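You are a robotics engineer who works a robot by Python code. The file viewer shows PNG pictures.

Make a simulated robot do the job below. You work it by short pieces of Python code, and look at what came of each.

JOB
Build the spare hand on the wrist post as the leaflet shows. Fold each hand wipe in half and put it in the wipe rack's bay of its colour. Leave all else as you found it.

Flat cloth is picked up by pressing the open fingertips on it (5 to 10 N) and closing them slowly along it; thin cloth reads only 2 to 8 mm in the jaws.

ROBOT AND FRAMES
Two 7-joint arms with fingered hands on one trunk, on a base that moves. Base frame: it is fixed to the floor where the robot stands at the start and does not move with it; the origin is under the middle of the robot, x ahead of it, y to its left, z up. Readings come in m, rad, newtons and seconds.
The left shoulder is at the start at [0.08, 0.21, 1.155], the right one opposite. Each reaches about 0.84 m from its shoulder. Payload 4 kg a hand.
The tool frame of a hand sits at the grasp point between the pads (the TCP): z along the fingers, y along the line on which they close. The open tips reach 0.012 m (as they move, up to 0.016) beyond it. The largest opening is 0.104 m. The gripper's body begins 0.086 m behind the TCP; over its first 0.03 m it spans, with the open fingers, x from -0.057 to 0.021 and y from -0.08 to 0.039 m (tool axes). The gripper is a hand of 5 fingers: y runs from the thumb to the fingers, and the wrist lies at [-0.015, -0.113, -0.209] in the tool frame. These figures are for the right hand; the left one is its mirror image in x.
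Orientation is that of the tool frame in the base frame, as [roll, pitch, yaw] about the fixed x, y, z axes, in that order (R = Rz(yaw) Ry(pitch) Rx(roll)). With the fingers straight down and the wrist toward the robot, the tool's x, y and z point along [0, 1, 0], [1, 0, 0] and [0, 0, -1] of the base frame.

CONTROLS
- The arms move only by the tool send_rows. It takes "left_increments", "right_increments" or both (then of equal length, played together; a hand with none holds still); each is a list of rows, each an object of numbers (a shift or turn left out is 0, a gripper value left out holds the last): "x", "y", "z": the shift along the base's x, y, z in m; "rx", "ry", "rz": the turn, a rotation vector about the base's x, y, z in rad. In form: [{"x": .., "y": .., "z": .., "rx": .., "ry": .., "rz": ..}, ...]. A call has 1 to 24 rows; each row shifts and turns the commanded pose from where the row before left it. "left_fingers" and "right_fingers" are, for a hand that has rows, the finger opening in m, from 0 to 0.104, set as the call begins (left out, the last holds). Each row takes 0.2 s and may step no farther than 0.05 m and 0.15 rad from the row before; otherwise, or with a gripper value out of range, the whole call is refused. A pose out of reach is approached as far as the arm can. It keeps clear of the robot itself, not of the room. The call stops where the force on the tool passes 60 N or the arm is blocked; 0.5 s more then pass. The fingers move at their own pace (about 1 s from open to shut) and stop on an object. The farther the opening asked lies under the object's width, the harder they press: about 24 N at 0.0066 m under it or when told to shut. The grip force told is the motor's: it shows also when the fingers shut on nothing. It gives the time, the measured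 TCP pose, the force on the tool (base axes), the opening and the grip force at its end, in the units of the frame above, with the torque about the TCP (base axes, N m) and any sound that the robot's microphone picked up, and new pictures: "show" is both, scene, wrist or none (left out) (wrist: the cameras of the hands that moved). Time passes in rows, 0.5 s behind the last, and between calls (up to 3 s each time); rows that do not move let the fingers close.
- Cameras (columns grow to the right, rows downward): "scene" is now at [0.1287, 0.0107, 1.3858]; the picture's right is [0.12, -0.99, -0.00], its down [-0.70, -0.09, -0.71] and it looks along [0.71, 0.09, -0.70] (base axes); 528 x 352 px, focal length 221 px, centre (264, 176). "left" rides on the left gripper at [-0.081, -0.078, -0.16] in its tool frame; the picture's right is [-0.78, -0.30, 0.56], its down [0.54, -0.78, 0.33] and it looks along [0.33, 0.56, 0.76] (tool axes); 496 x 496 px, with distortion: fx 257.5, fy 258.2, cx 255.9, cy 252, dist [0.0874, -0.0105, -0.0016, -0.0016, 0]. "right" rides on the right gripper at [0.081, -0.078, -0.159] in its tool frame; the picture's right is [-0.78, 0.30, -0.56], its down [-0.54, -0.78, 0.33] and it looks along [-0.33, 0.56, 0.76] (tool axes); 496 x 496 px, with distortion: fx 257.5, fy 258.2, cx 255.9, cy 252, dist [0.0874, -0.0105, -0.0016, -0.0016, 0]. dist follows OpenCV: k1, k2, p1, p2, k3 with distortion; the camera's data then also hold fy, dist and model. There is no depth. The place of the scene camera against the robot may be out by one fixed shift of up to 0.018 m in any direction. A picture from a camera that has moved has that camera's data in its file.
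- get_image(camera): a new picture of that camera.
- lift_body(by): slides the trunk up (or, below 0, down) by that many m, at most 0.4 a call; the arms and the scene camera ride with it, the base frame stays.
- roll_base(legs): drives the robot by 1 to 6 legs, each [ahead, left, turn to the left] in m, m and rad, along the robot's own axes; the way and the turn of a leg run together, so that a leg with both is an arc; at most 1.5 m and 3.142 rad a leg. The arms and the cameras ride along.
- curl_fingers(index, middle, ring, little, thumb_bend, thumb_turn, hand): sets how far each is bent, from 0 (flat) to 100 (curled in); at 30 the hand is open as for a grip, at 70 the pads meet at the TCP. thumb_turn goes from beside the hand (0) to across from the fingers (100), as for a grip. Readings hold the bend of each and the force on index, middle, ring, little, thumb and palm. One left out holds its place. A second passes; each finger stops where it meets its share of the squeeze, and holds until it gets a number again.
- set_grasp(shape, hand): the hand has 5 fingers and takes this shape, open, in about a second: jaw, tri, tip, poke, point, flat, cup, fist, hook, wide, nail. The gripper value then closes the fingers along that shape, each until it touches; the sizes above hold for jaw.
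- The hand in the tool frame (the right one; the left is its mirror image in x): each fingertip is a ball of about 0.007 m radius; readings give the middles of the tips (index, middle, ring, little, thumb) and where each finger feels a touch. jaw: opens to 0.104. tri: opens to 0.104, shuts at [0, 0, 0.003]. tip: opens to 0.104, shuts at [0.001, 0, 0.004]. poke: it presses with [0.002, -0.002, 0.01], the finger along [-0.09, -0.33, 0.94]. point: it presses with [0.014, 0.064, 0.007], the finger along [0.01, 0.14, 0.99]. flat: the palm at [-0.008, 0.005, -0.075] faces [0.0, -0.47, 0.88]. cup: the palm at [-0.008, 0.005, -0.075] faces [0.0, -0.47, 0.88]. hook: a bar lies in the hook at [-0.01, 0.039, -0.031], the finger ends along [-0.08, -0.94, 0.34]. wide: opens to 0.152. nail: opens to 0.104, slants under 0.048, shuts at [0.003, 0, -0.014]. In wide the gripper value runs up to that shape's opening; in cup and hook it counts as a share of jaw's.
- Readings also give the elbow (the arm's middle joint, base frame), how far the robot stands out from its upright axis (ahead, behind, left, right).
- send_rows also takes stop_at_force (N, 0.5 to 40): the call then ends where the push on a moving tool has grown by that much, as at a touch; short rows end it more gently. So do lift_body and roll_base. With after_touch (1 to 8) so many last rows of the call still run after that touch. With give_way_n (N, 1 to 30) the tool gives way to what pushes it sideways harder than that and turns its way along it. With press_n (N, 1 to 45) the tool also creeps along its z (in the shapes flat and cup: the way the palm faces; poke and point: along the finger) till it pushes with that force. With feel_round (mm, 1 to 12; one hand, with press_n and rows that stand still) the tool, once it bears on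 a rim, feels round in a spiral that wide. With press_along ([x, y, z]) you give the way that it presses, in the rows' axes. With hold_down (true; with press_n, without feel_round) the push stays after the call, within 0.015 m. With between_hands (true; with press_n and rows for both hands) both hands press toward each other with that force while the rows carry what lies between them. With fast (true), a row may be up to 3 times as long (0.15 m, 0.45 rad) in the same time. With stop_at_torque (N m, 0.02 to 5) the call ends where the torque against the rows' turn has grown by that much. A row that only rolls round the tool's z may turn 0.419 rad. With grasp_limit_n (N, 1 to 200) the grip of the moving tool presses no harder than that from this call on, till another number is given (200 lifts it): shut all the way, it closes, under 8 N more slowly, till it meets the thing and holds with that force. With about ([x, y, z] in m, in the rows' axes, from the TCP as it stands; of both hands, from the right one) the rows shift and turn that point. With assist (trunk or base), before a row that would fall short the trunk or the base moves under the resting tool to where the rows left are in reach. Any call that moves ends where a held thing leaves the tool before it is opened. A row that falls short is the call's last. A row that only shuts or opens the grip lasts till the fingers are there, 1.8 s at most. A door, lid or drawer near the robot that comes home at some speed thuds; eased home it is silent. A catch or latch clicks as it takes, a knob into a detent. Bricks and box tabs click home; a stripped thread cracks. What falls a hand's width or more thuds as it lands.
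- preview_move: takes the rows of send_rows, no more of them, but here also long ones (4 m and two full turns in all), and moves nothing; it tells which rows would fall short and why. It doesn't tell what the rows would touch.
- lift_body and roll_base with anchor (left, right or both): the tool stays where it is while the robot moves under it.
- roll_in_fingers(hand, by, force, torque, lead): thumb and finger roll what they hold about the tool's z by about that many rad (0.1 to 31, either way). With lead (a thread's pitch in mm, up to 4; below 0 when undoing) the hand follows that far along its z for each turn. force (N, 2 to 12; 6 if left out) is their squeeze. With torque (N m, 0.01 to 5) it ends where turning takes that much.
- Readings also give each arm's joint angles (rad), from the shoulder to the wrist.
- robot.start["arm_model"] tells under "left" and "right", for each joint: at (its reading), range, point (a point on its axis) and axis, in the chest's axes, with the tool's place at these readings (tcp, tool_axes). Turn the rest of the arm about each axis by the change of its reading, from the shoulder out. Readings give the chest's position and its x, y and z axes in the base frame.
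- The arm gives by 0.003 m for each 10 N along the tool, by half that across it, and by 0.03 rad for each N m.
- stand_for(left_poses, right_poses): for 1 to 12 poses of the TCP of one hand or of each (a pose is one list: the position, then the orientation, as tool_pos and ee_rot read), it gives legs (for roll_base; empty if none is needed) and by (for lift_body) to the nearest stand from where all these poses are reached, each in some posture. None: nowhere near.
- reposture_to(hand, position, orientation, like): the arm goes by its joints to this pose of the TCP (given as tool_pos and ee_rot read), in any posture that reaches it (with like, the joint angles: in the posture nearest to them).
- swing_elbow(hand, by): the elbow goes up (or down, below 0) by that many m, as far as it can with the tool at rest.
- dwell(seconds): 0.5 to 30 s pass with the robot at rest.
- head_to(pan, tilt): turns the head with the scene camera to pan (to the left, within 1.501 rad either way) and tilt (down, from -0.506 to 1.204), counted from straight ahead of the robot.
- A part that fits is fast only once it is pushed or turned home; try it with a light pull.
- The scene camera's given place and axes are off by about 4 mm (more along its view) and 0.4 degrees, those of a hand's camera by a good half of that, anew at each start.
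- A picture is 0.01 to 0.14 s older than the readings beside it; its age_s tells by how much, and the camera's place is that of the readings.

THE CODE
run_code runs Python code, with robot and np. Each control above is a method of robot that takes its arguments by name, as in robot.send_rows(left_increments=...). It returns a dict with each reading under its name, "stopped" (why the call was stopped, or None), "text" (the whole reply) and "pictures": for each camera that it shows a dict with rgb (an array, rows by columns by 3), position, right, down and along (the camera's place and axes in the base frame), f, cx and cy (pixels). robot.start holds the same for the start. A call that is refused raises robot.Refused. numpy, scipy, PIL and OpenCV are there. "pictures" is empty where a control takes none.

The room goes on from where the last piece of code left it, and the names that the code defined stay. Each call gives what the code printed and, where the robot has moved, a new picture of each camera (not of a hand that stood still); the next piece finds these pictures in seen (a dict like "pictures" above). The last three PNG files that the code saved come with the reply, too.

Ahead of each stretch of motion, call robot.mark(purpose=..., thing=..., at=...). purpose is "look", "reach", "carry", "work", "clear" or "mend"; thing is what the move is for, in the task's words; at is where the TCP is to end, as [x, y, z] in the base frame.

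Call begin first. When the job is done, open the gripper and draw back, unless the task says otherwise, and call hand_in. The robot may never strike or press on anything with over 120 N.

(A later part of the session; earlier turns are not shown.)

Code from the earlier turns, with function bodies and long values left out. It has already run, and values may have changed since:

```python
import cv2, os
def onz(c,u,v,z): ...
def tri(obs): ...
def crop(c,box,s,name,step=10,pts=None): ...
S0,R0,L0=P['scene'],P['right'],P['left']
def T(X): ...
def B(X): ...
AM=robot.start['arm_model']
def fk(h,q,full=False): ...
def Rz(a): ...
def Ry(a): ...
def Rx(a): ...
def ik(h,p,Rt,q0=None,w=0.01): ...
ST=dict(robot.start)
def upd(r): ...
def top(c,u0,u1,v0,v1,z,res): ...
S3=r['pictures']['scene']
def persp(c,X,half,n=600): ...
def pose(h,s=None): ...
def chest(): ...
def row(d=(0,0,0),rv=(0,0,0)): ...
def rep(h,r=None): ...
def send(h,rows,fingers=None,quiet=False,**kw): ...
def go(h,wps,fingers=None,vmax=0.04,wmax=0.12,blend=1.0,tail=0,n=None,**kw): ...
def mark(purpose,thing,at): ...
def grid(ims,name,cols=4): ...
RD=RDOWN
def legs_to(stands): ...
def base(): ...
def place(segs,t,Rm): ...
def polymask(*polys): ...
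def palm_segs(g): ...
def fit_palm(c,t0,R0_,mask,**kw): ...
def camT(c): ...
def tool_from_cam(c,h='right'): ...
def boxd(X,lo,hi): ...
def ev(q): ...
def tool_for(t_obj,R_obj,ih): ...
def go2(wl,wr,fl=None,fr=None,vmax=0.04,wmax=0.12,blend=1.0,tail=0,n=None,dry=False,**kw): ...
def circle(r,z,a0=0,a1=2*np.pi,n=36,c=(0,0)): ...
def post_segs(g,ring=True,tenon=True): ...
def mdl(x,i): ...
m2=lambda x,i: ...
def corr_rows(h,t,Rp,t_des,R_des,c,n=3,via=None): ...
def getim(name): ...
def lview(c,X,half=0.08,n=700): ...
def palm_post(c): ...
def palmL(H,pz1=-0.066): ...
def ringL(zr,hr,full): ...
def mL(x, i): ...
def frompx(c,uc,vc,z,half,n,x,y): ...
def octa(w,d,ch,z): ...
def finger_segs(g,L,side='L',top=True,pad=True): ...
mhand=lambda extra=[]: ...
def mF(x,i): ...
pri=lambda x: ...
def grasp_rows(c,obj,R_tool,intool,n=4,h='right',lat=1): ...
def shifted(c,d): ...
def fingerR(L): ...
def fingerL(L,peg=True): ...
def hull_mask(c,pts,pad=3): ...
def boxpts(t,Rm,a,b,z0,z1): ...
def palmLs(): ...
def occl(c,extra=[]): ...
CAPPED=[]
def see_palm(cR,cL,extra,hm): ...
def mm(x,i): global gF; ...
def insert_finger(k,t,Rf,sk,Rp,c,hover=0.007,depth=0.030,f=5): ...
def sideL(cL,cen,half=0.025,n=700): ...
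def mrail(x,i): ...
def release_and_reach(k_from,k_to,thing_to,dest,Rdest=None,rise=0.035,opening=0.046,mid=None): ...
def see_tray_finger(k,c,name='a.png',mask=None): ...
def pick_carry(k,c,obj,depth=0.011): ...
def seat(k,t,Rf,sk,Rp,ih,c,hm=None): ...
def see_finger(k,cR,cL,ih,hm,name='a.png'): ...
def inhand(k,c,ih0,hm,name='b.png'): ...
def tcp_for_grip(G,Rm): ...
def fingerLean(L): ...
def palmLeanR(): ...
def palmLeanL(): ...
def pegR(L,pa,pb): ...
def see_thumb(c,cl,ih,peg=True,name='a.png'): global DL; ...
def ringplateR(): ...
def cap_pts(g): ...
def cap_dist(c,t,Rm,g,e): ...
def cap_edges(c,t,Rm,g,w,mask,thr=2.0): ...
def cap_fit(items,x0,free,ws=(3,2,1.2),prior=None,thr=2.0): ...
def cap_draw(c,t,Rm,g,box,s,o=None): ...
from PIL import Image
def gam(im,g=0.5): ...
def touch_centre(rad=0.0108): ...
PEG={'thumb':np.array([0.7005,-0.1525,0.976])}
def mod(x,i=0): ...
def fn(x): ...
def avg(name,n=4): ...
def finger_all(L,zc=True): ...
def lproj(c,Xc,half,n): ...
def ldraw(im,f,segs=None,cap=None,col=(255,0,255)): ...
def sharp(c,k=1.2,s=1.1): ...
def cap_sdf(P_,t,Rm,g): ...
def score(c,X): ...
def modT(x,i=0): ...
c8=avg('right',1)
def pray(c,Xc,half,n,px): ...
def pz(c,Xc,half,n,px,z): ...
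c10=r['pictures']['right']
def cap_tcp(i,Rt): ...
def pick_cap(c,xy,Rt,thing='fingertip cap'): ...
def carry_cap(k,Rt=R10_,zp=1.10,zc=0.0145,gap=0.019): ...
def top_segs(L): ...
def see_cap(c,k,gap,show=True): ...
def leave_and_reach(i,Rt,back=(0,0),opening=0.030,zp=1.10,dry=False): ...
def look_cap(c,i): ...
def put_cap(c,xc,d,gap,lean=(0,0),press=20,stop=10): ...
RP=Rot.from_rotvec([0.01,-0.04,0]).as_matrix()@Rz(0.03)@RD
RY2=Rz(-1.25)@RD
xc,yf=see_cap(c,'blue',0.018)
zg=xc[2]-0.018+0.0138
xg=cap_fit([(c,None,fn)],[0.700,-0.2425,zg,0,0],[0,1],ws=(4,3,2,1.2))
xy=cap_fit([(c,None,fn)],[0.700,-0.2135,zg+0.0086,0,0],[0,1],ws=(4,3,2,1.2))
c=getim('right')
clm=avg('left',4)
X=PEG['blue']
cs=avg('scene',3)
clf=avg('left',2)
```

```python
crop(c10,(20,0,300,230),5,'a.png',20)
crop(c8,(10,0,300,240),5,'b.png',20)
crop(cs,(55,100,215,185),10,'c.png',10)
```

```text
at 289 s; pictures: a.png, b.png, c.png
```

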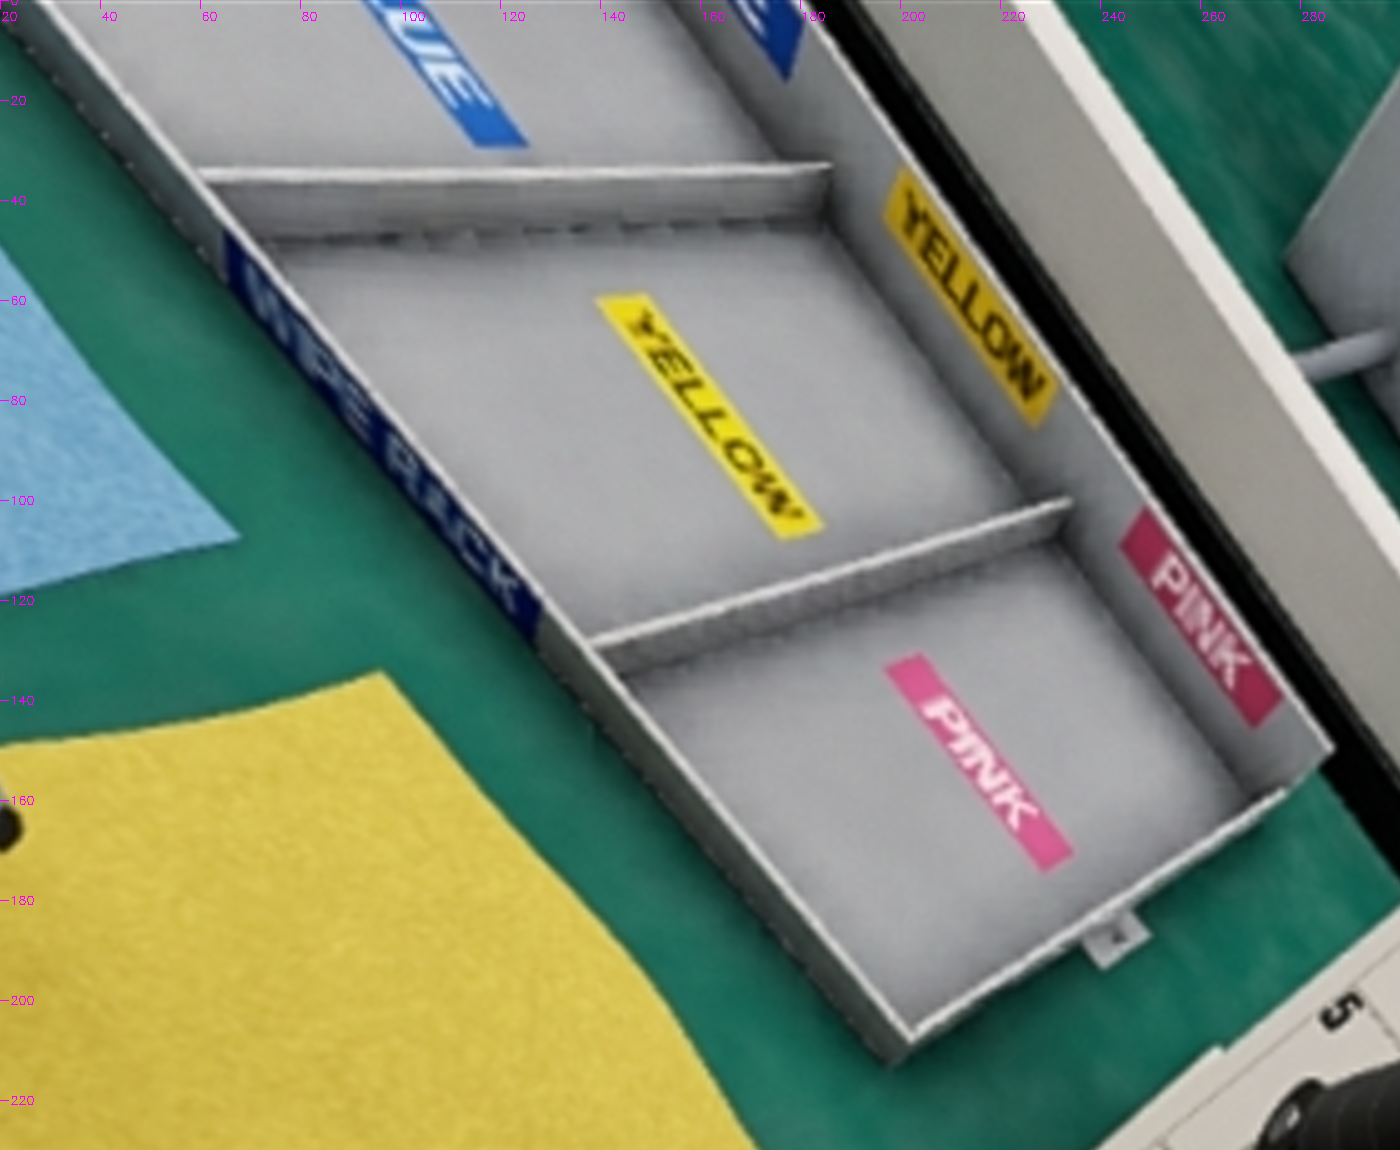

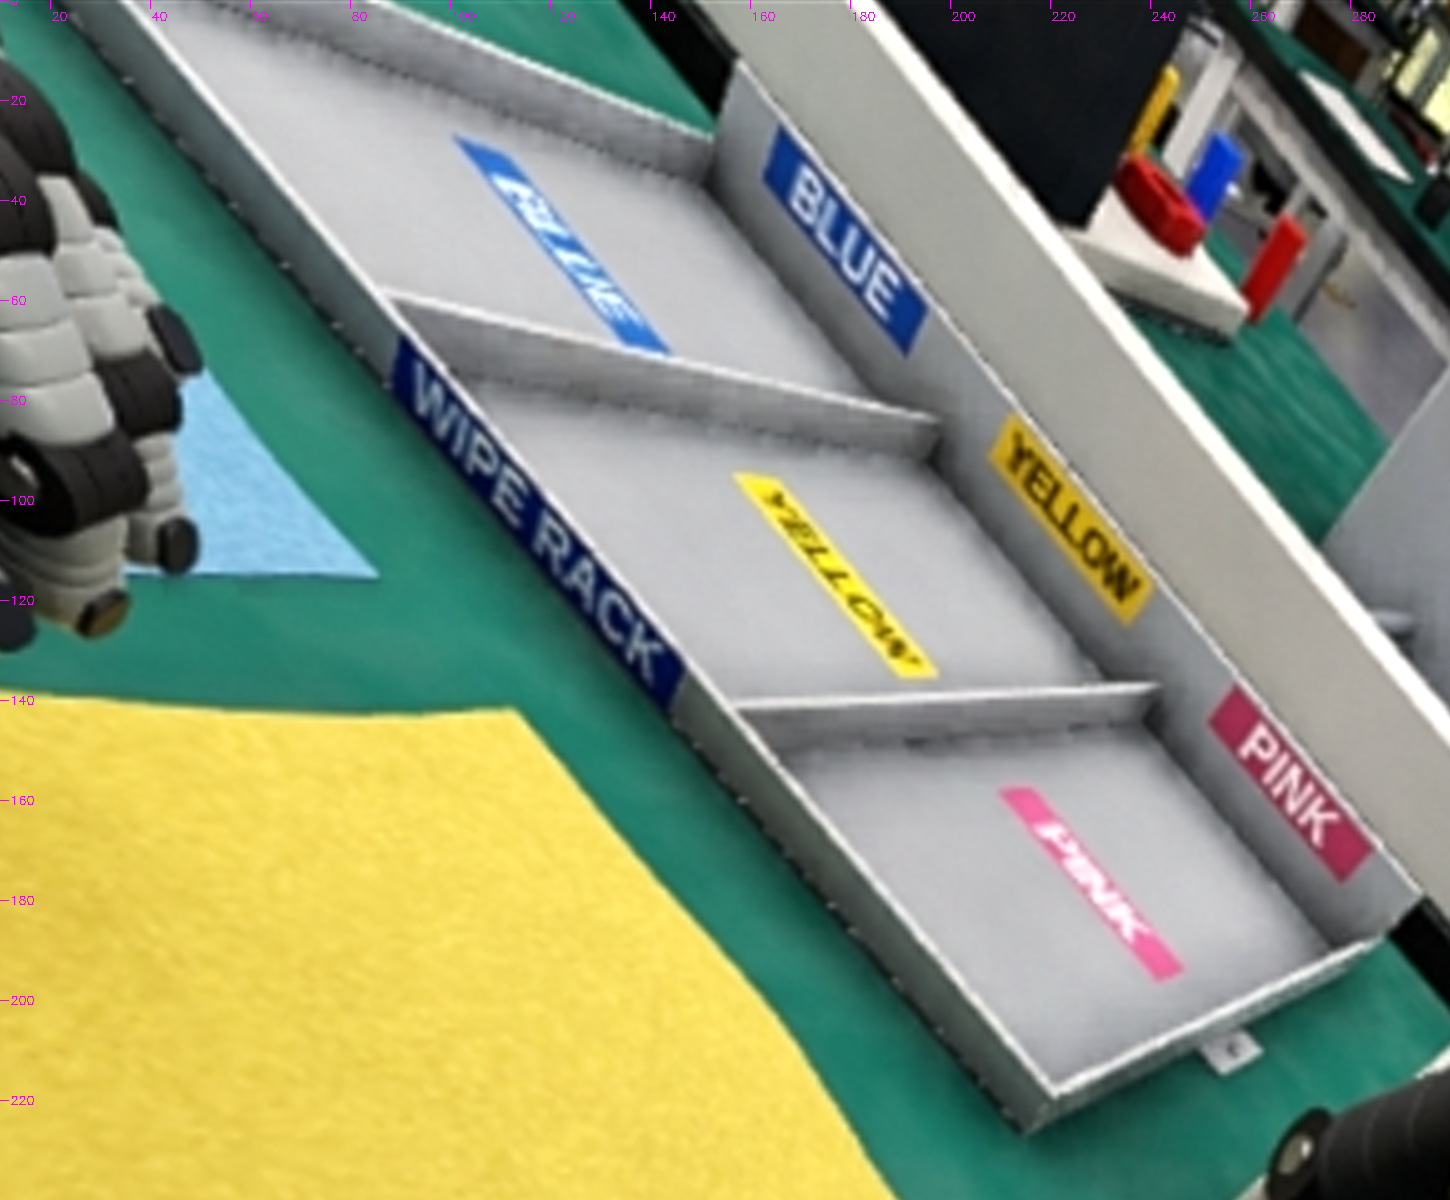

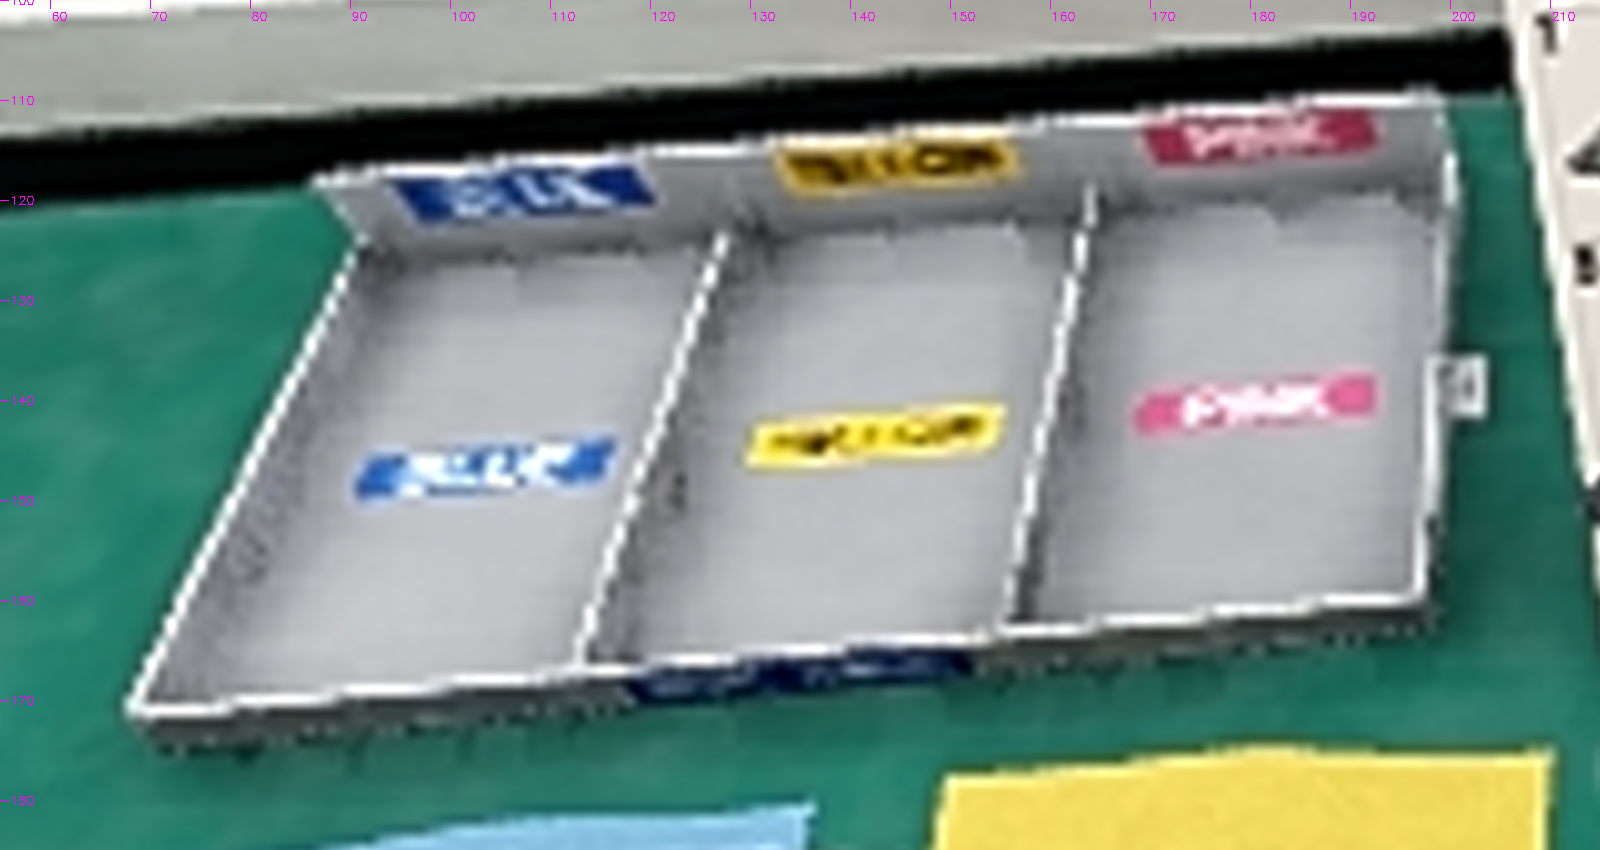

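```python
A=lambda x,y:(c10,20+x/5,y/5);Bq=lambda x,y:(c8,10+x/5,y/5);C=lambda x,y:(cs,55+x/10,100+y/10)
pts={'FR top':[A(912,1040),Bq(1057,1095),C(1421,597)],'F pink/yel top':[A(590,643),Bq(735,708),C(1010,630)],'F yel/blue top':[A(200,175),Bq(382,292),C(580,668)],
'B pink/yel top':[A(1072,502),Bq(1160,686),C(1091,186)],'B yel/blue top':[A(832,166),Bq(940,418),C(724,232)],'BR backwall top':[A(1332,747),Bq(1420,895),C(1438,97)],
'BL backwall top':[Bq(738,60),C(315,180)],'BL side top':[Bq(712,137),C(358,255)],'pink label FR':[A(1047,872),Bq(1165,982),C(1378,415)],'yel label FL':[A(597,298),Bq(733,474),C(745,465)],
'FR bottom':[A(893,1063),Bq(1027,1135)],'yel wipe BL':[A(383,671),Bq(515,709),C(946,776)]}
for k,o in pts.items():
    r_=tri(o);X=r_[0] if isinstance(r_,tuple) else r_;print(k,T(X).round(4))
print('FL top',T(onz(cs,55+13.3,100+70.8,0.861)))
```

```text
FR top [ 0.908  -0.0426  0.8441]
F pink/yel top [0.8934 0.1207 0.8624]
F yel/blue top [0.8911 0.2862 0.8653]
B pink/yel top [1.1792 0.1253 0.8585]
B yel/blue top [1.1602 0.2861 0.8676]
BR backwall top [ 1.1967 -0.0441  0.8843]
BL backwall top [1.1733 0.459  0.8952]
BL side top [1.159  0.4512 0.8652]
pink label FR [ 1.0342 -0.0128  0.8326]
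yel label FL [1.0257 0.2635 0.8392]
FR bottom [ 0.9128 -0.0394  0.8196]
yel wipe BL [0.8386 0.1449 0.8391]
FL top [0.8937 0.4572 0.861 ]
at 289 s; pictures: none, as the robot has not moved
```

```python
BAY={'pink':0.039,'yellow':0.2055,'blue':0.3725};UB=1.034
def HR(yaw,lean=0.0,roll=0.0):
    """hand down, yawed; lean: top toward the robot (-u); roll: top toward -v"""
    return Rx(roll)@Ry(-lean)@Rz(yaw)@RD
Q0={'left':[-0.2,0.6,0.5,1.2,0,-1.2,0],'right':[0.1,0.6,-0.5,1.2,0,-1.2,0]}
def reach(h,st,zc,p,Rt,q0=None):
    C=Rz(st[2]);o=np.array([st[0],st[1],zc])
    q,e1,e2,mg=ik(h,C.T@(np.array(p)-o),C.T@Rt,q0=Q0[h] if q0 is None else q0)
    pts=fk(h,q,True)[2]@C.T+o
    return q,e1,e2,mg,pts
print(chest())
# check against the present pose
p,Rm=pose('right');b=base();r_=reach('right',b,chest()[0][2],p,Rm);print(r_[0].round(2),ST['right_joint angles'],r_[4][3],T(ST['right_elbow']))
for st in [(0.36,0.28,-0.3),(0.36,0.25,0.0),(0.30,0.25,-0.3)]:
  for zc in (1.22,1.30):
    for (yl,ll) in [(-1.57,0),(-1.57,0.25),(-1.57,0.45),(-1.25,0.25)]:
        out=[]
        for k in BAY:
            q,e1,e2,mg,pts=reach('left',st,zc,[1.12,BAY[k]+0.035,0.85],HR(yl,ll))
            out.append('%s e%.3f q4 %.2f q6 %.2f'%(k[0],e1,q[3],q[5]))
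        print(st,zc,yl,ll,out)
```

```text
(array([ 0.1552, -0.2497,  1.3581]), array([[ 0.9996, -0.0257,  0.0031],
       [ 0.0257,  0.9996,  0.001 ],
       [-0.0032, -0.001 ,  1.    ]]))
[-0.24  0.53 -0.25  1.55 -0.15 -1.47  0.46] [0.017, 0.585, -0.607, 1.581, -0.019, -1.491, 0.6] [ 0.3683 -0.4289  1.0906] [ 0.3891 -0.4705  1.0979]
(0.36, 0.28, -0.3) 1.22 -1.57 0 ['p e0.076 q4 0.03 q6 -0.96', 'y e0.044 q4 0.03 q6 -1.17', 'b e0.039 q4 0.03 q6 -1.33']
(0.36, 0.28, -0.3) 1.22 -1.57 0.25 ['p e0.049 q4 0.03 q6 -0.80', 'y e0.013 q4 0.03 q6 -1.03', 'b e0.009 q4 0.03 q6 -1.21']
(0.36, 0.28, -0.3) 1.22 -1.57 0.45 ['p e0.028 q4 0.03 q6 -0.66', 'y e0.000 q4 0.35 q6 -0.93', 'b e0.000 q4 0.43 q6 -1.11']
(0.36, 0.28, -0.3) 1.22 -1.25 0.25 ['p e0.031 q4 0.03 q6 -0.63', 'y e0.000 q4 0.29 q6 -0.91', 'b e0.000 q4 0.38 q6 -1.09']
(0.36, 0.28, -0.3) 1.3 -1.57 0 ['p e0.095 q4 0.03 q6 -0.84', 'y e0.061 q4 0.03 q6 -1.04', 'b e0.055 q4 0.03 q6 -1.20']
(0.36, 0.28, -0.3) 1.3 -1.57 0.25 ['p e0.070 q4 0.03 q6 -0.68', 'y e0.032 q4 0.03 q6 -0.89', 'b e0.027 q4 0.03 q6 -1.08']
(0.36, 0.28, -0.3) 1.3 -1.57 0.45 ['p e0.052 q4 0.03 q6 -0.54', 'y e0.010 q4 0.03 q6 -0.76', 'b e0.005 q4 0.03 q6 -0.98']
(0.36, 0.28, -0.3) 1.3 -1.25 0.25 ['p e0.054 q4 0.03 q6 -0.50', 'y e0.013 q4 0.03 q6 -0.72', 'b e0.008 q4 0.03 q6 -0.93']
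(0.36, 0.25, 0.0) 1.22 -1.57 0 ['p e0.114 q4 0.03 q6 -0.90', 'y e0.081 q4 0.03 q6 -1.09', 'b e0.075 q4 0.03 q6 -1.25']
(0.36, 0.25, 0.0) 1.22 -1.57 0.25 ['p e0.089 q4 0.03 q6 -0.75', 'y e0.052 q4 0.03 q6 -0.95', 'b e0.046 q4 0.03 q6 -1.12']
(0.36, 0.25, 0.0) 1.22 -1.57 0.45 ['p e0.070 q4 0.03 q6 -0.62', 'y e0.030 q4 0.03 q6 -0.83', 'b e0.024 q4 0.03 q6 -1.02']
(0.36, 0.25, 0.0) 1.22 -1.25 0.25 ['p e0.072 q4 0.03 q6 -0.58', 'y e0.032 q4 0.03 q6 -0.79', 'b e0.026 q4 0.03 q6 -0.98']
(0.36, 0.25, 0.0) 1.3 -1.57 0 ['p e0.133 q4 0.03 q6 -0.79', 'y e0.099 q4 0.03 q6 -0.97', 'b e0.092 q4 0.03 q6 -1.12']
(0.36, 0.25, 0.0) 1.3 -1.57 0.25 ['p e0.111 q4 0.03 q6 -0.64', 'y e0.072 q4 0.03 q6 -0.83', 'b e0.064 q4 0.03 q6 -1.00']
(0.36, 0.25, 0.0) 1.3 -1.57 0.45 ['p e0.094 q4 0.03 q6 -0.51', 'y e0.052 q4 0.03 q6 -0.71', 'b e0.044 q4 0.03 q6 -0.90']
(0.36, 0.25, 0.0) 1.3 -1.25 0.25 ['p e0.096 q4 0.03 q6 -0.48', 'y e0.054 q4 0.03 q6 -0.66', 'b e0.046 q4 0.03 q6 -0.85']
(0.3, 0.25, -0.3) 1.22 -1.57 0 ['p e0.106 q4 0.03 q6 -0.94', 'y e0.078 q4 0.03 q6 -1.12', 'b e0.078 q4 0.03 q6 -1.27']
(0.3, 0.25, -0.3) 1.22 -1.57 0.25 ['p e0.080 q4 0.03 q6 -0.79', 'y e0.049 q4 0.03 q6 -0.99', 'b e0.049 q4 0.03 q6 -1.15']
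(0.3, 0.25, -0.3) 1.22 -1.57 0.45 ['p e0.060 q4 0.03 q6 -0.66', 'y e0.027 q4 0.03 q6 -0.87', 'b e0.027 q4 0.03 q6 -1.05']
(0.3, 0.25, -0.3) 1.22 -1.25 0.25 ['p e0.063 q4 0.03 q6 -0.62', 'y e0.029 q4 0.03 q6 -0.83', 'b e0.029 q4 0.03 q6 -1.00']
(0.3, 0.25, -0.3) 1.3 -1.57 0 ['p e0.125 q4 0.03 q6 -0.83', 'y e0.096 q4 0.03 q6 -1.01', 'b e0.094 q4 0.03 q6 -1.14']
(0.3, 0.25, -0.3) 1.3 -1.57 0.25 ['p e0.101 q4 0.03 q6 -0.68', 'y e0.069 q4 0.03 q6 -0.86', 'b e0.067 q4 0.03 q6 -1.02']
(0.3, 0.25, -0.3) 1.3 -1.57 0.45 ['p e0.084 q4 0.03 q6 -0.55', 'y e0.049 q4 0.03 q6 -0.75', 'b e0.047 q4 0.03 q6 -0.93']
(0.3, 0.25, -0.3) 1.3 -1.25 0.25 ['p e0.086 q4 0.03 q6 -0.51', 'y e0.051 q4 0.03 q6 -0.70', 'b e0.049 q4 0.03 q6 -0.88']
at 289 s; pictures: none, as the robot has not moved
```

```python
def hand_sph(h,w=0.0):
    S=[];o=w/2
    for x,dz in((0.006,0),(-0.011,0),(-0.028,-0.004),(-0.045,-0.016)):
        S+=[(x,0.007+o,0.004+dz,0.008),(x,0.022+o*.9,-0.010+dz,0.010),(x,0.038+o*.6,-0.034+dz,0.011),(x,0.038+o*.3,-0.058+dz*.5,0.011),(x,0.034,-0.082,0.014)]
    S+=[(0,-0.008-o,0.003,0.008),(0,-0.024-o*.8,-0.017,0.011),(0,-0.036-o*.5,-0.048,0.014),(0,-0.035-o*.2,-0.078,0.018)]
    for t in np.linspace(0,1,4):
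        for x in(0.006,-0.018,-0.042): S.append((x,0.022-0.07*t,-0.09-0.04*t,0.018))
    for t in np.linspace(0,1,4): S.append((-0.015,-0.065-0.048*t,-0.14-0.069*t,0.042))
    S+=[(0.085,-0.085,-0.168,0.027),(0.045,-0.085,-0.165,0.012)]
    S=np.array(S)
    if h=='left': S[:,0]*=-1
    return S
def hand_w(h,p,Rt,w=0.0):
    S=hand_sph(h,w);return np.c_[S[:,:3]@Rt.T+p,S[:,3]]
def arm_sph(pts):
    return np.array([[*(pts[a]*(1-t)+pts[b]*t),r_] for a,b,r_ in((1,3,0.055),(3,5,0.045)) for t in np.linspace(0,1,8)])
def sdist(A,B_): return (np.linalg.norm(A[:,None,:3]-B_[None,:,:3],axis=2)-A[:,None,3]-B_[None,:,3]).min()
OB=[(0.70,-0.153,z,0.016) for z in(0.93,0.96,0.99)]+[(0.70,v,z,0.016) for v in(-0.187,-0.215,-0.243,-0.27) for z in(0.95,0.98,1.01,1.04,1.06)]
OB+=[(0.873+0.102*t,v,0.83+0.27*t,0.006) for t in np.linspace(0,1,10) for v in np.arange(-0.52,-0.11,0.025)]
OB=np.array(OB)
def evalpair(st,zc,pl,Rl,pr,Rr,w=0.0):
    ql,el,al,ml,Pl=reach('left',st,zc,pl,Rl);qr,er,ar,mr,Pr=reach('right',st,zc,pr,Rr)
    Hl,Hr=hand_w('left',pl,Rl,w),hand_w('right',pr,Rr,w);Al,Ar=arm_sph(Pl),arm_sph(Pr)
    dl=np.linalg.norm(Pl[5]-Pl[1]);dr=np.linalg.norm(Pr[5]-Pr[1])
    return 'eL %.3f dL %.3f eR %.3f dR %.3f | hands %.3f arms %.3f obst %.3f'%(el,dl,er,dr,sdist(Hl,Hr),sdist(np.r_[Hl,Al],np.r_[Hr,Ar]),sdist(np.r_[Hr,Ar],OB)),ql,qr,Pl,Pr
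for st in [(0.37,0.22,-0.35),(0.37,0.25,-0.5)]:
  for (yl,ll,yr,lr) in [(-1.57,0.3,1.3,0.3),(-1.35,0.25,1.3,0.3),(-1.35,0.25,1.1,0.2),(-1.2,0.15,1.2,0.3),(-1.45,0.35,1.45,0.35)]:
    print(st,(yl,ll,yr,lr))
    for k in BAY:
        v=BAY[k]+0.035
        print('   ',k,evalpair(st,1.2,[1.109,v,0.85],HR(yl,ll),[0.949,v,0.85],HR(yr,lr))[0])
```

```text
(0.37, 0.22, -0.35) (-1.57, 0.3, 1.3, 0.3)
    pink eL 0.002 dL 0.599 eR 0.000 dR 0.526 | hands 0.036 arms 0.036 obst 0.016
    yellow eL 0.000 dL 0.567 eR 0.000 dR 0.541 | hands 0.036 arms 0.036 obst 0.087
    blue eL 0.000 dL 0.581 eR 0.003 dR 0.599 | hands 0.036 arms 0.036 obst 0.255
(0.37, 0.22, -0.35) (-1.35, 0.25, 1.3, 0.3)
    pink eL 0.000 dL 0.590 eR 0.000 dR 0.526 | hands 0.021 arms 0.021 obst 0.016
    yellow eL 0.000 dL 0.555 eR 0.000 dR 0.541 | hands 0.021 arms 0.021 obst 0.087
    blue eL 0.000 dL 0.569 eR 0.003 dR 0.599 | hands 0.021 arms 0.021 obst 0.255
(0.37, 0.22, -0.35) (-1.35, 0.25, 1.1, 0.2)
    pink eL 0.000 dL 0.590 eR 0.000 dR 0.524 | hands 0.025 arms 0.025 obst 0.019
    yellow eL 0.000 dL 0.555 eR 0.000 dR 0.540 | hands 0.025 arms 0.025 obst 0.095
    blue eL 0.000 dL 0.569 eR 0.003 dR 0.599 | hands 0.025 arms 0.025 obst 0.258
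(0.37, 0.22, -0.35) (-1.2, 0.15, 1.2, 0.3)
    pink eL 0.000 dL 0.594 eR 0.000 dR 0.517 | hands 0.021 arms 0.021 obst 0.016
    yellow eL 0.000 dL 0.558 eR 0.000 dR 0.533 | hands 0.021 arms 0.021 obst 0.089
    blue eL 0.000 dL 0.571 eR 0.000 dR 0.596 | hands 0.021 arms 0.021 obst 0.238
(0.37, 0.22, -0.35) (-1.45, 0.35, 1.45, 0.35)
    pink eL 0.000 dL 0.583 eR 0.000 dR 0.532 | hands 0.015 arms 0.015 obst 0.016
    yellow eL 0.000 dL 0.547 eR 0.000 dR 0.546 | hands 0.015 arms 0.015 obst 0.088
    blue eL 0.000 dL 0.561 eR 0.006 dR 0.599 | hands 0.015 arms 0.015 obst 0.259
(0.37, 0.25, -0.5) (-1.57, 0.3, 1.3, 0.3)
    pink eL 0.000 dL 0.582 eR 0.000 dR 0.561 | hands 0.036 arms 0.036 obst 0.050
    yellow eL 0.000 dL 0.545 eR 0.000 dR 0.565 | hands 0.036 arms 0.036 obst 0.138
    blue eL 0.000 dL 0.557 eR 0.013 dR 0.599 | hands 0.036 arms 0.036 obst 0.284
(0.37, 0.25, -0.5) (-1.35, 0.25, 1.3, 0.3)
    pink eL 0.000 dL 0.571 eR 0.000 dR 0.561 | hands 0.021 arms 0.021 obst 0.050
    yellow eL 0.000 dL 0.532 eR 0.000 dR 0.565 | hands 0.021 arms 0.021 obst 0.138
    blue eL 0.000 dL 0.545 eR 0.013 dR 0.599 | hands 0.021 arms 0.021 obst 0.284
(0.37, 0.25, -0.5) (-1.35, 0.25, 1.1, 0.2)
    pink eL 0.000 dL 0.571 eR 0.000 dR 0.558 | hands 0.025 arms 0.025 obst 0.052
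    yellow eL 0.000 dL 0.532 eR 0.000 dR 0.564 | hands 0.025 arms 0.025 obst 0.138
    blue eL 0.000 dL 0.545 eR 0.013 dR 0.599 | hands 0.025 arms 0.025 obst 0.291
(0.37, 0.25, -0.5) (-1.2, 0.15, 1.2, 0.3)
    pink eL 0.000 dL 0.574 eR 0.000 dR 0.552 | hands 0.021 arms 0.021 obst 0.045
    yellow eL 0.000 dL 0.535 eR 0.000 dR 0.557 | hands 0.021 arms 0.021 obst 0.134
    blue eL 0.000 dL 0.547 eR 0.008 dR 0.599 | hands 0.021 arms 0.021 obst 0.285
(0.37, 0.25, -0.5) (-1.45, 0.35, 1.45, 0.35)
    pink eL 0.000 dL 0.563 eR 0.000 dR 0.567 | hands 0.015 arms 0.015 obst 0.053
    yellow eL 0.000 dL 0.525 eR 0.000 dR 0.571 | hands 0.015 arms 0.015 obst 0.140
    blue eL 0.000 dL 0.537 eR 0.016 dR 0.599 | hands 0.015 arms 0.015 obst 0.282
at 289 s; pictures: none, as the robot has not moved
```

```python
grid([cv2.resize(c_['rgb'],(1056,704),interpolation=cv2.INTER_CUBIC) for c_ in (S0,S3)],'a.png',1)
Image.fromarray(top(S0,0.0,1.2,-0.9,1.3,0.0,0.002)).save('b.png')
```

```text
at 289 s; pictures: a.png, b.png
```

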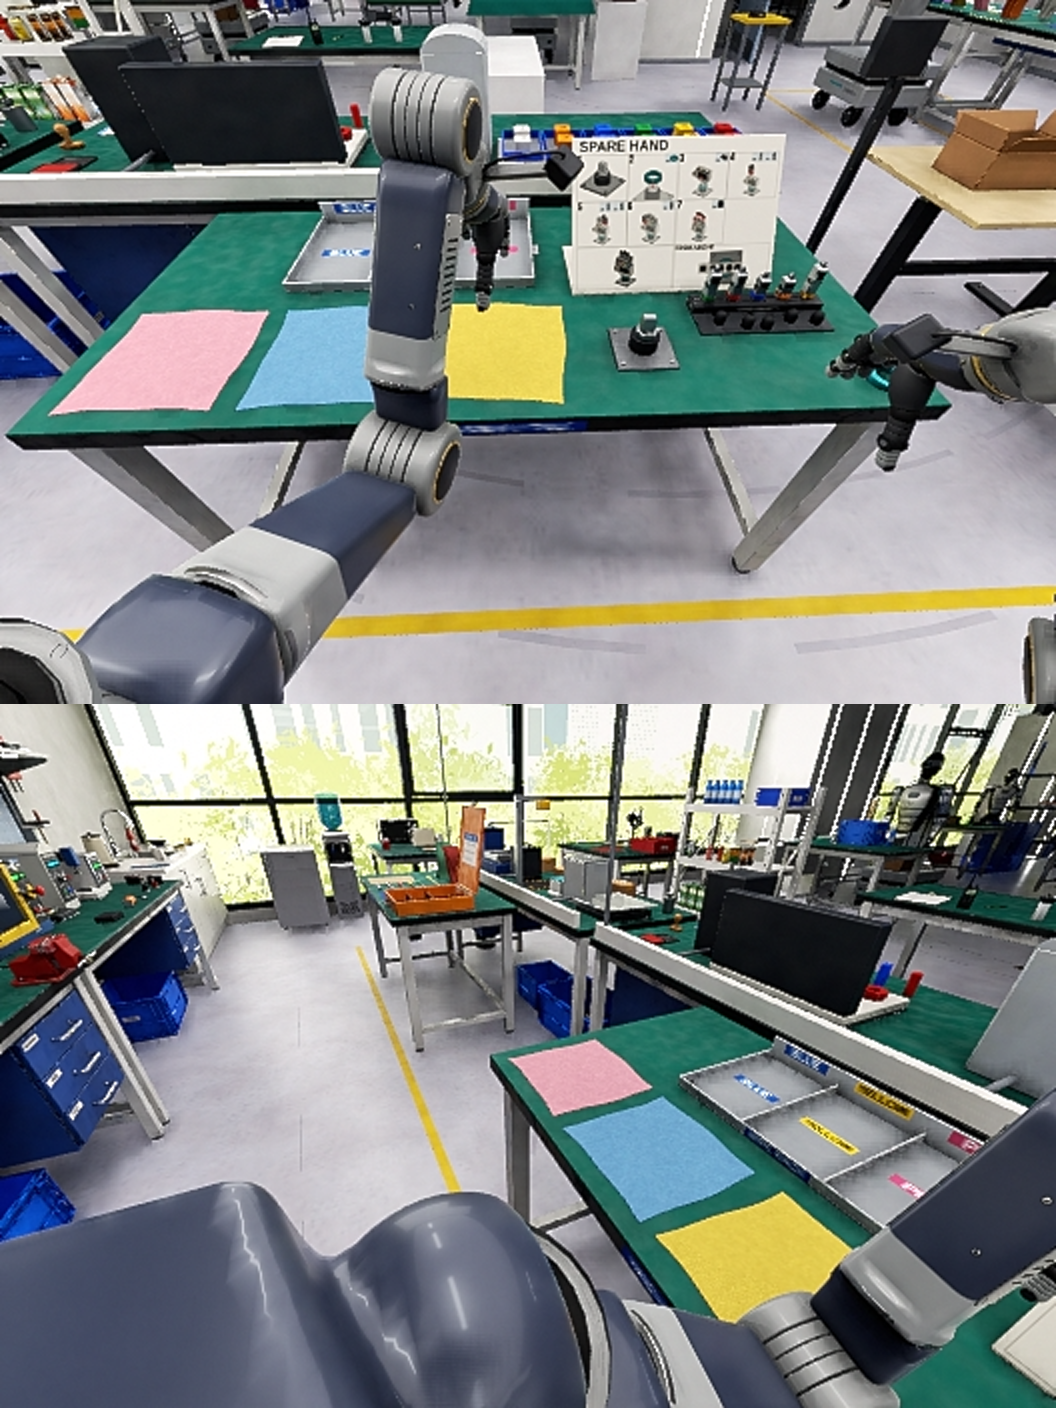

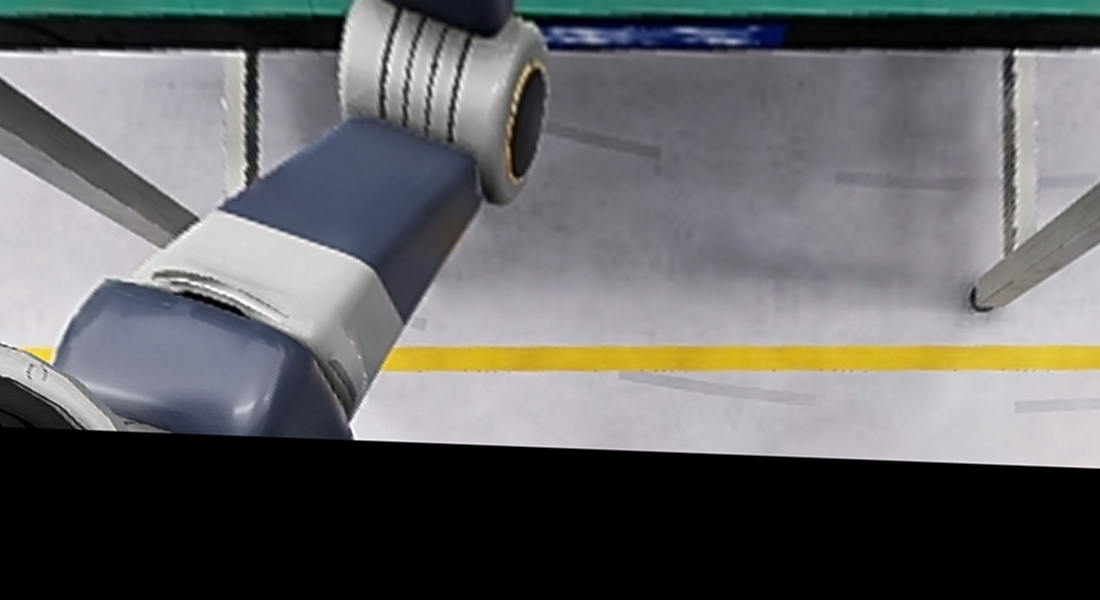

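```python
p1,R1_=pose('right');mark('work','fingertip cap',p1-[0,0,0.003])
r=send('right',[row((0,0,-0.003)),row((0,0,-0.0015))])
mark('clear','spare hand',[0.66,-0.27,1.125])
send('right',[row((0,0,0.001)),row()],fingers=0.030,quiet=True)
p1,R1_=pose('right')
r=go('right',[(p1+[0,0,0.05],R1_),([0.655,-0.275,1.13],Rz(0.45)@RD)],blend=0.6,tail=1,show='wrist')
c11=r['pictures']['right'];clm=avg('left',4)
grid([gam(lview(clm,[0.70,-0.21,0.96],0.14,900),0.8),gam(persp(c11,B([0.70,-0.21,0.97]),0.11,900),0.8)],'a.png',2)
```

```text
right p [ 0.6997 -0.2728  1.0433] rot [ 0.0234 -0.0252  0.0339] F [ 0.1 -1.2  4.3] M [ 0.    0.01 -0.02] w 0.013 g 21.6 ff [12.9, 13.7, 0.1, 0.0, 20.8, 0.0] q [0.019, 0.578, -0.607, 1.578, -0.026, -1.477, 0.6]
  >> right_touch: [[0.0063, 0.0093, 0.0045], [-0.0055, 0.0089, 0.0053], -, -, [-0.0007, -0.0097, 0.0027]]
  >> right joints allow a turn about the tool's z of: [2.269, -2.618]
right p [ 0.6546 -0.2768  1.1291] rot [0.0031 0.0044 0.4502] F [ 0.4 -0.1 -0.2] M [-0.02 -0.02  0.  ] w 0.0315 g 0.0 ff [0.0, 0.1, 0.1, 0.0, 0.0, 0.1] q [0.093, 0.689, -0.545, 1.798, 0.319, -1.721, 0.195]
  >> right joints allow a turn about the tool's z of: [0.873, -3.142]
at 294 s; pictures: scene, right, a.png
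```

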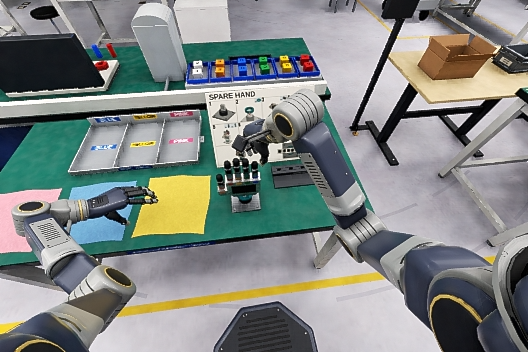

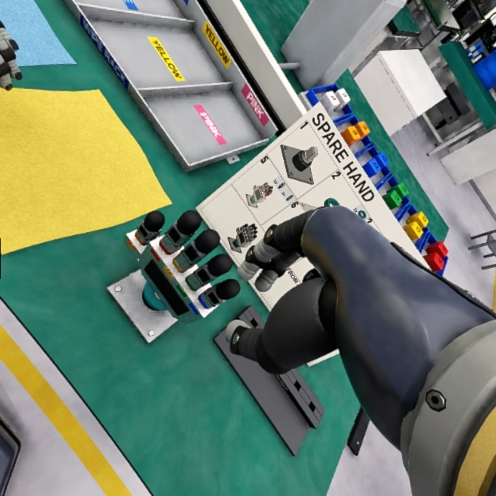

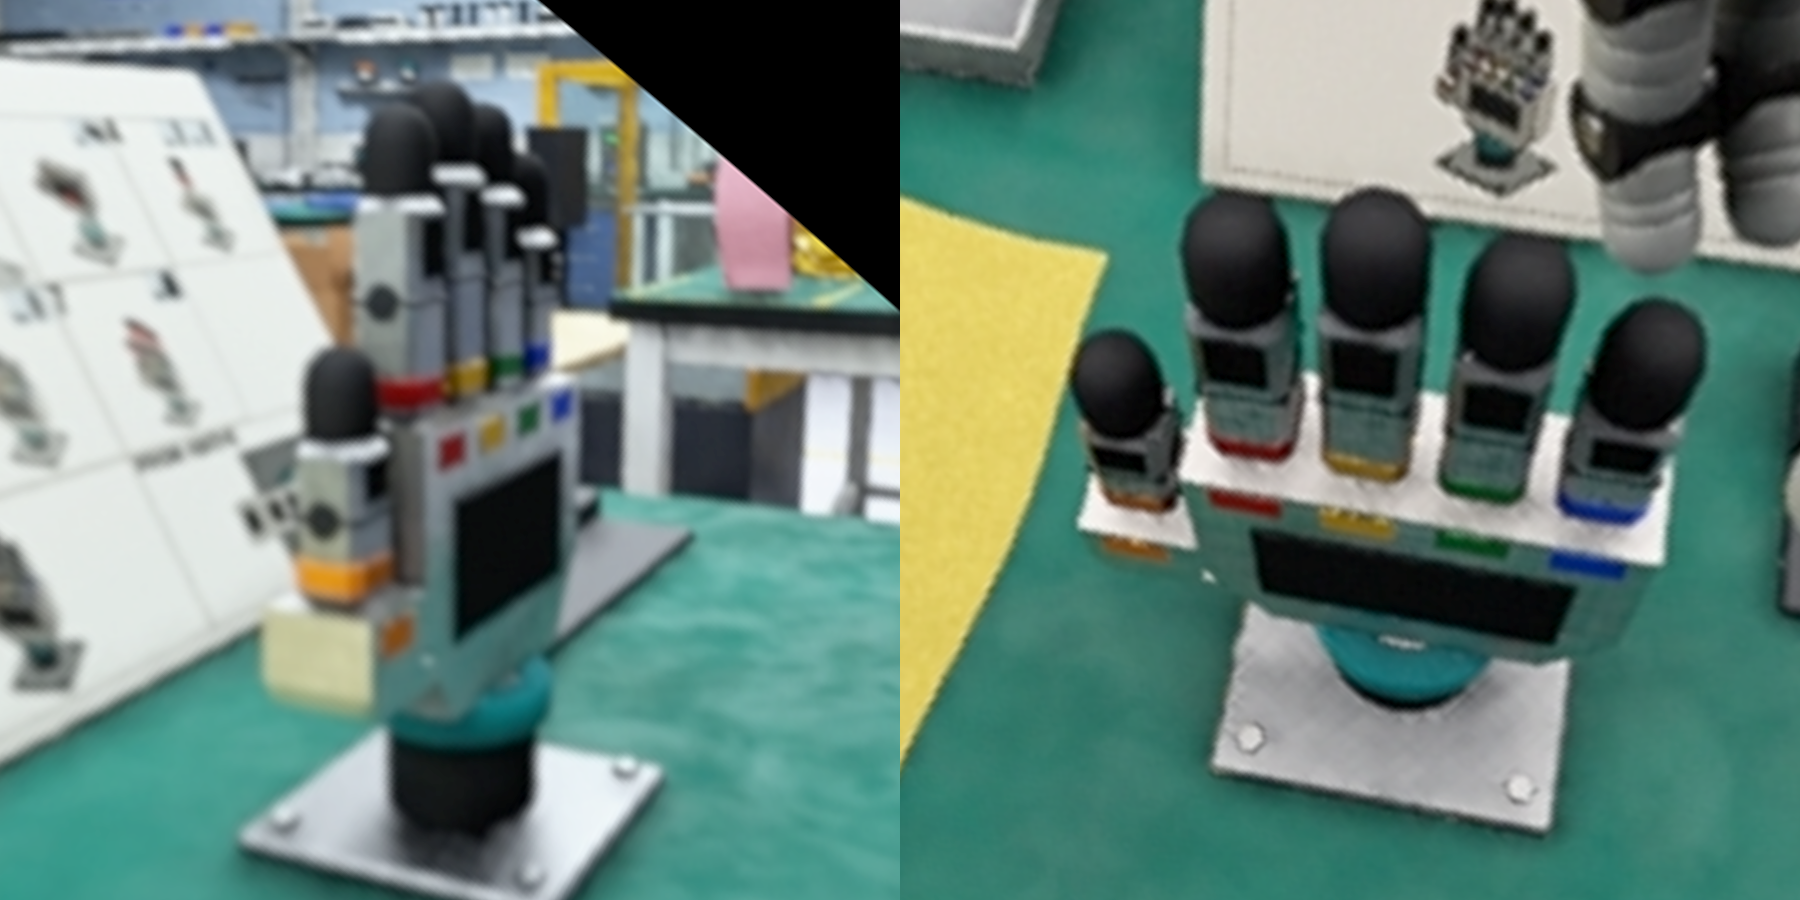

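```python
mark('look','hand wipes',pose('right')[0])
r=upd(robot.head_to(pan=0.12,tilt=1.13));cs=r['pictures']['scene']
Image.fromarray(cv2.resize(cs['rgb'],(1056,704),interpolation=cv2.INTER_CUBIC)).save('a.png')
print(T(cs['position']),base(),ST['stands out'])
```

```text
[ 0.2528 -0.2383  1.5593] [ 0.1532 -0.2524  0.026 ] [0.565, 0.27, 0.576, 0.297]
at 295 s; pictures: scene, a.png
```

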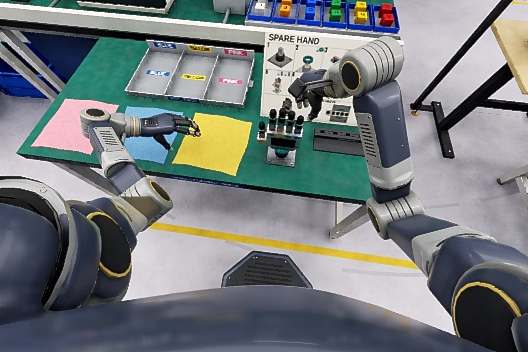

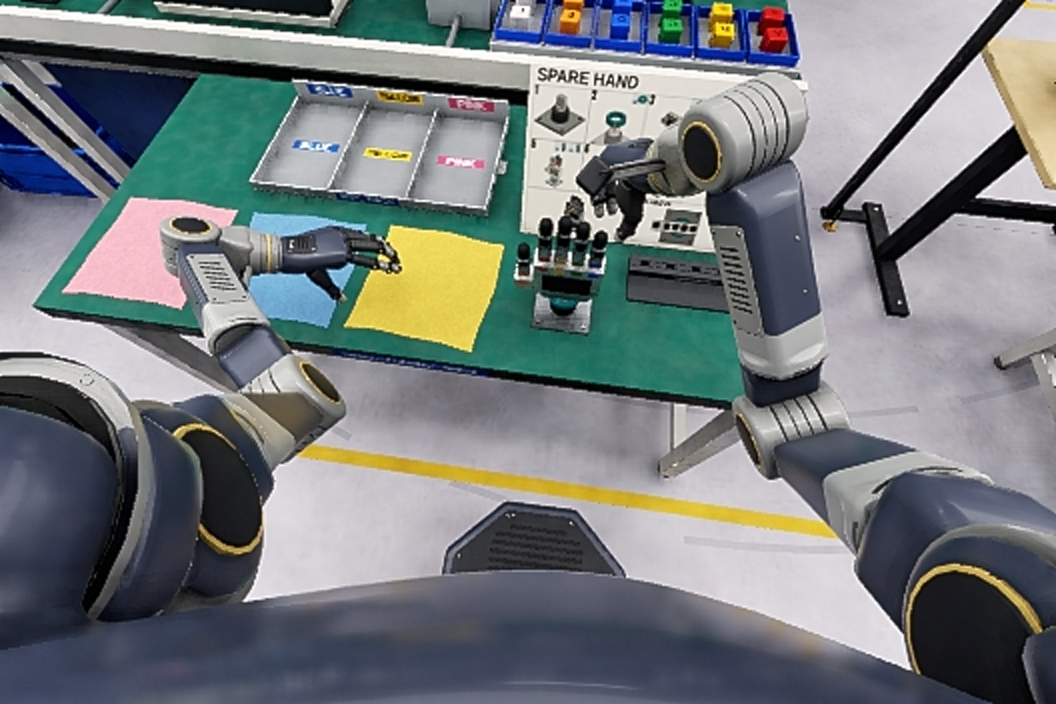

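```python
mark('reach','yellow hand wipe',[0.625,0.035,0.843])
legs=legs_to([(0.355,0.27,-0.4)]);print(legs)
r=upd(robot.roll_base(legs=legs));print(r['stopped'],base(),r['clock']);rep('left');rep('right',r)
cs=r['pictures']['scene']
Image.fromarray(top(cs,0.5,1.3,-0.25,0.8,0.831,0.0008)).save('a.png')
print(T(ST['right_elbow']),T(ST['left_elbow']))
```

```text
[[0.10193439955875679, 0.5550117891398532, -0.42600000000000005]]
None [ 0.3497  0.2719 -0.39  ] 299.0
left p [0.9369 0.3999 0.9391] rot [-0.3059 -0.3223 -1.4913] F [ 0.5 -0.3  0. ] M [ 0.01 -0.02 -0.03] w 0.1038 g 0.1 ff [0.0, 0.0, 0.0, 0.0, 0.0, 0.0] q [0.616, 0.639, 0.248, 0.824, 0.845, -1.81, -1.859]
right p [0.8004 0.0427 1.1287] rot [0.001  0.0026 0.0342] F [0.  0.1 0.1] M [-0.01 -0.02  0.02] w 0.0315 g 0.1 ff [0.1, 0.0, 0.1, 0.0, 0.0, 0.0] q [0.091, 0.689, -0.545, 1.796, 0.319, -1.721, 0.197]
[ 0.495  -0.0452  1.1167] [0.6619 0.4628 1.1046]
at 299 s; pictures: scene, right, left, a.png
```

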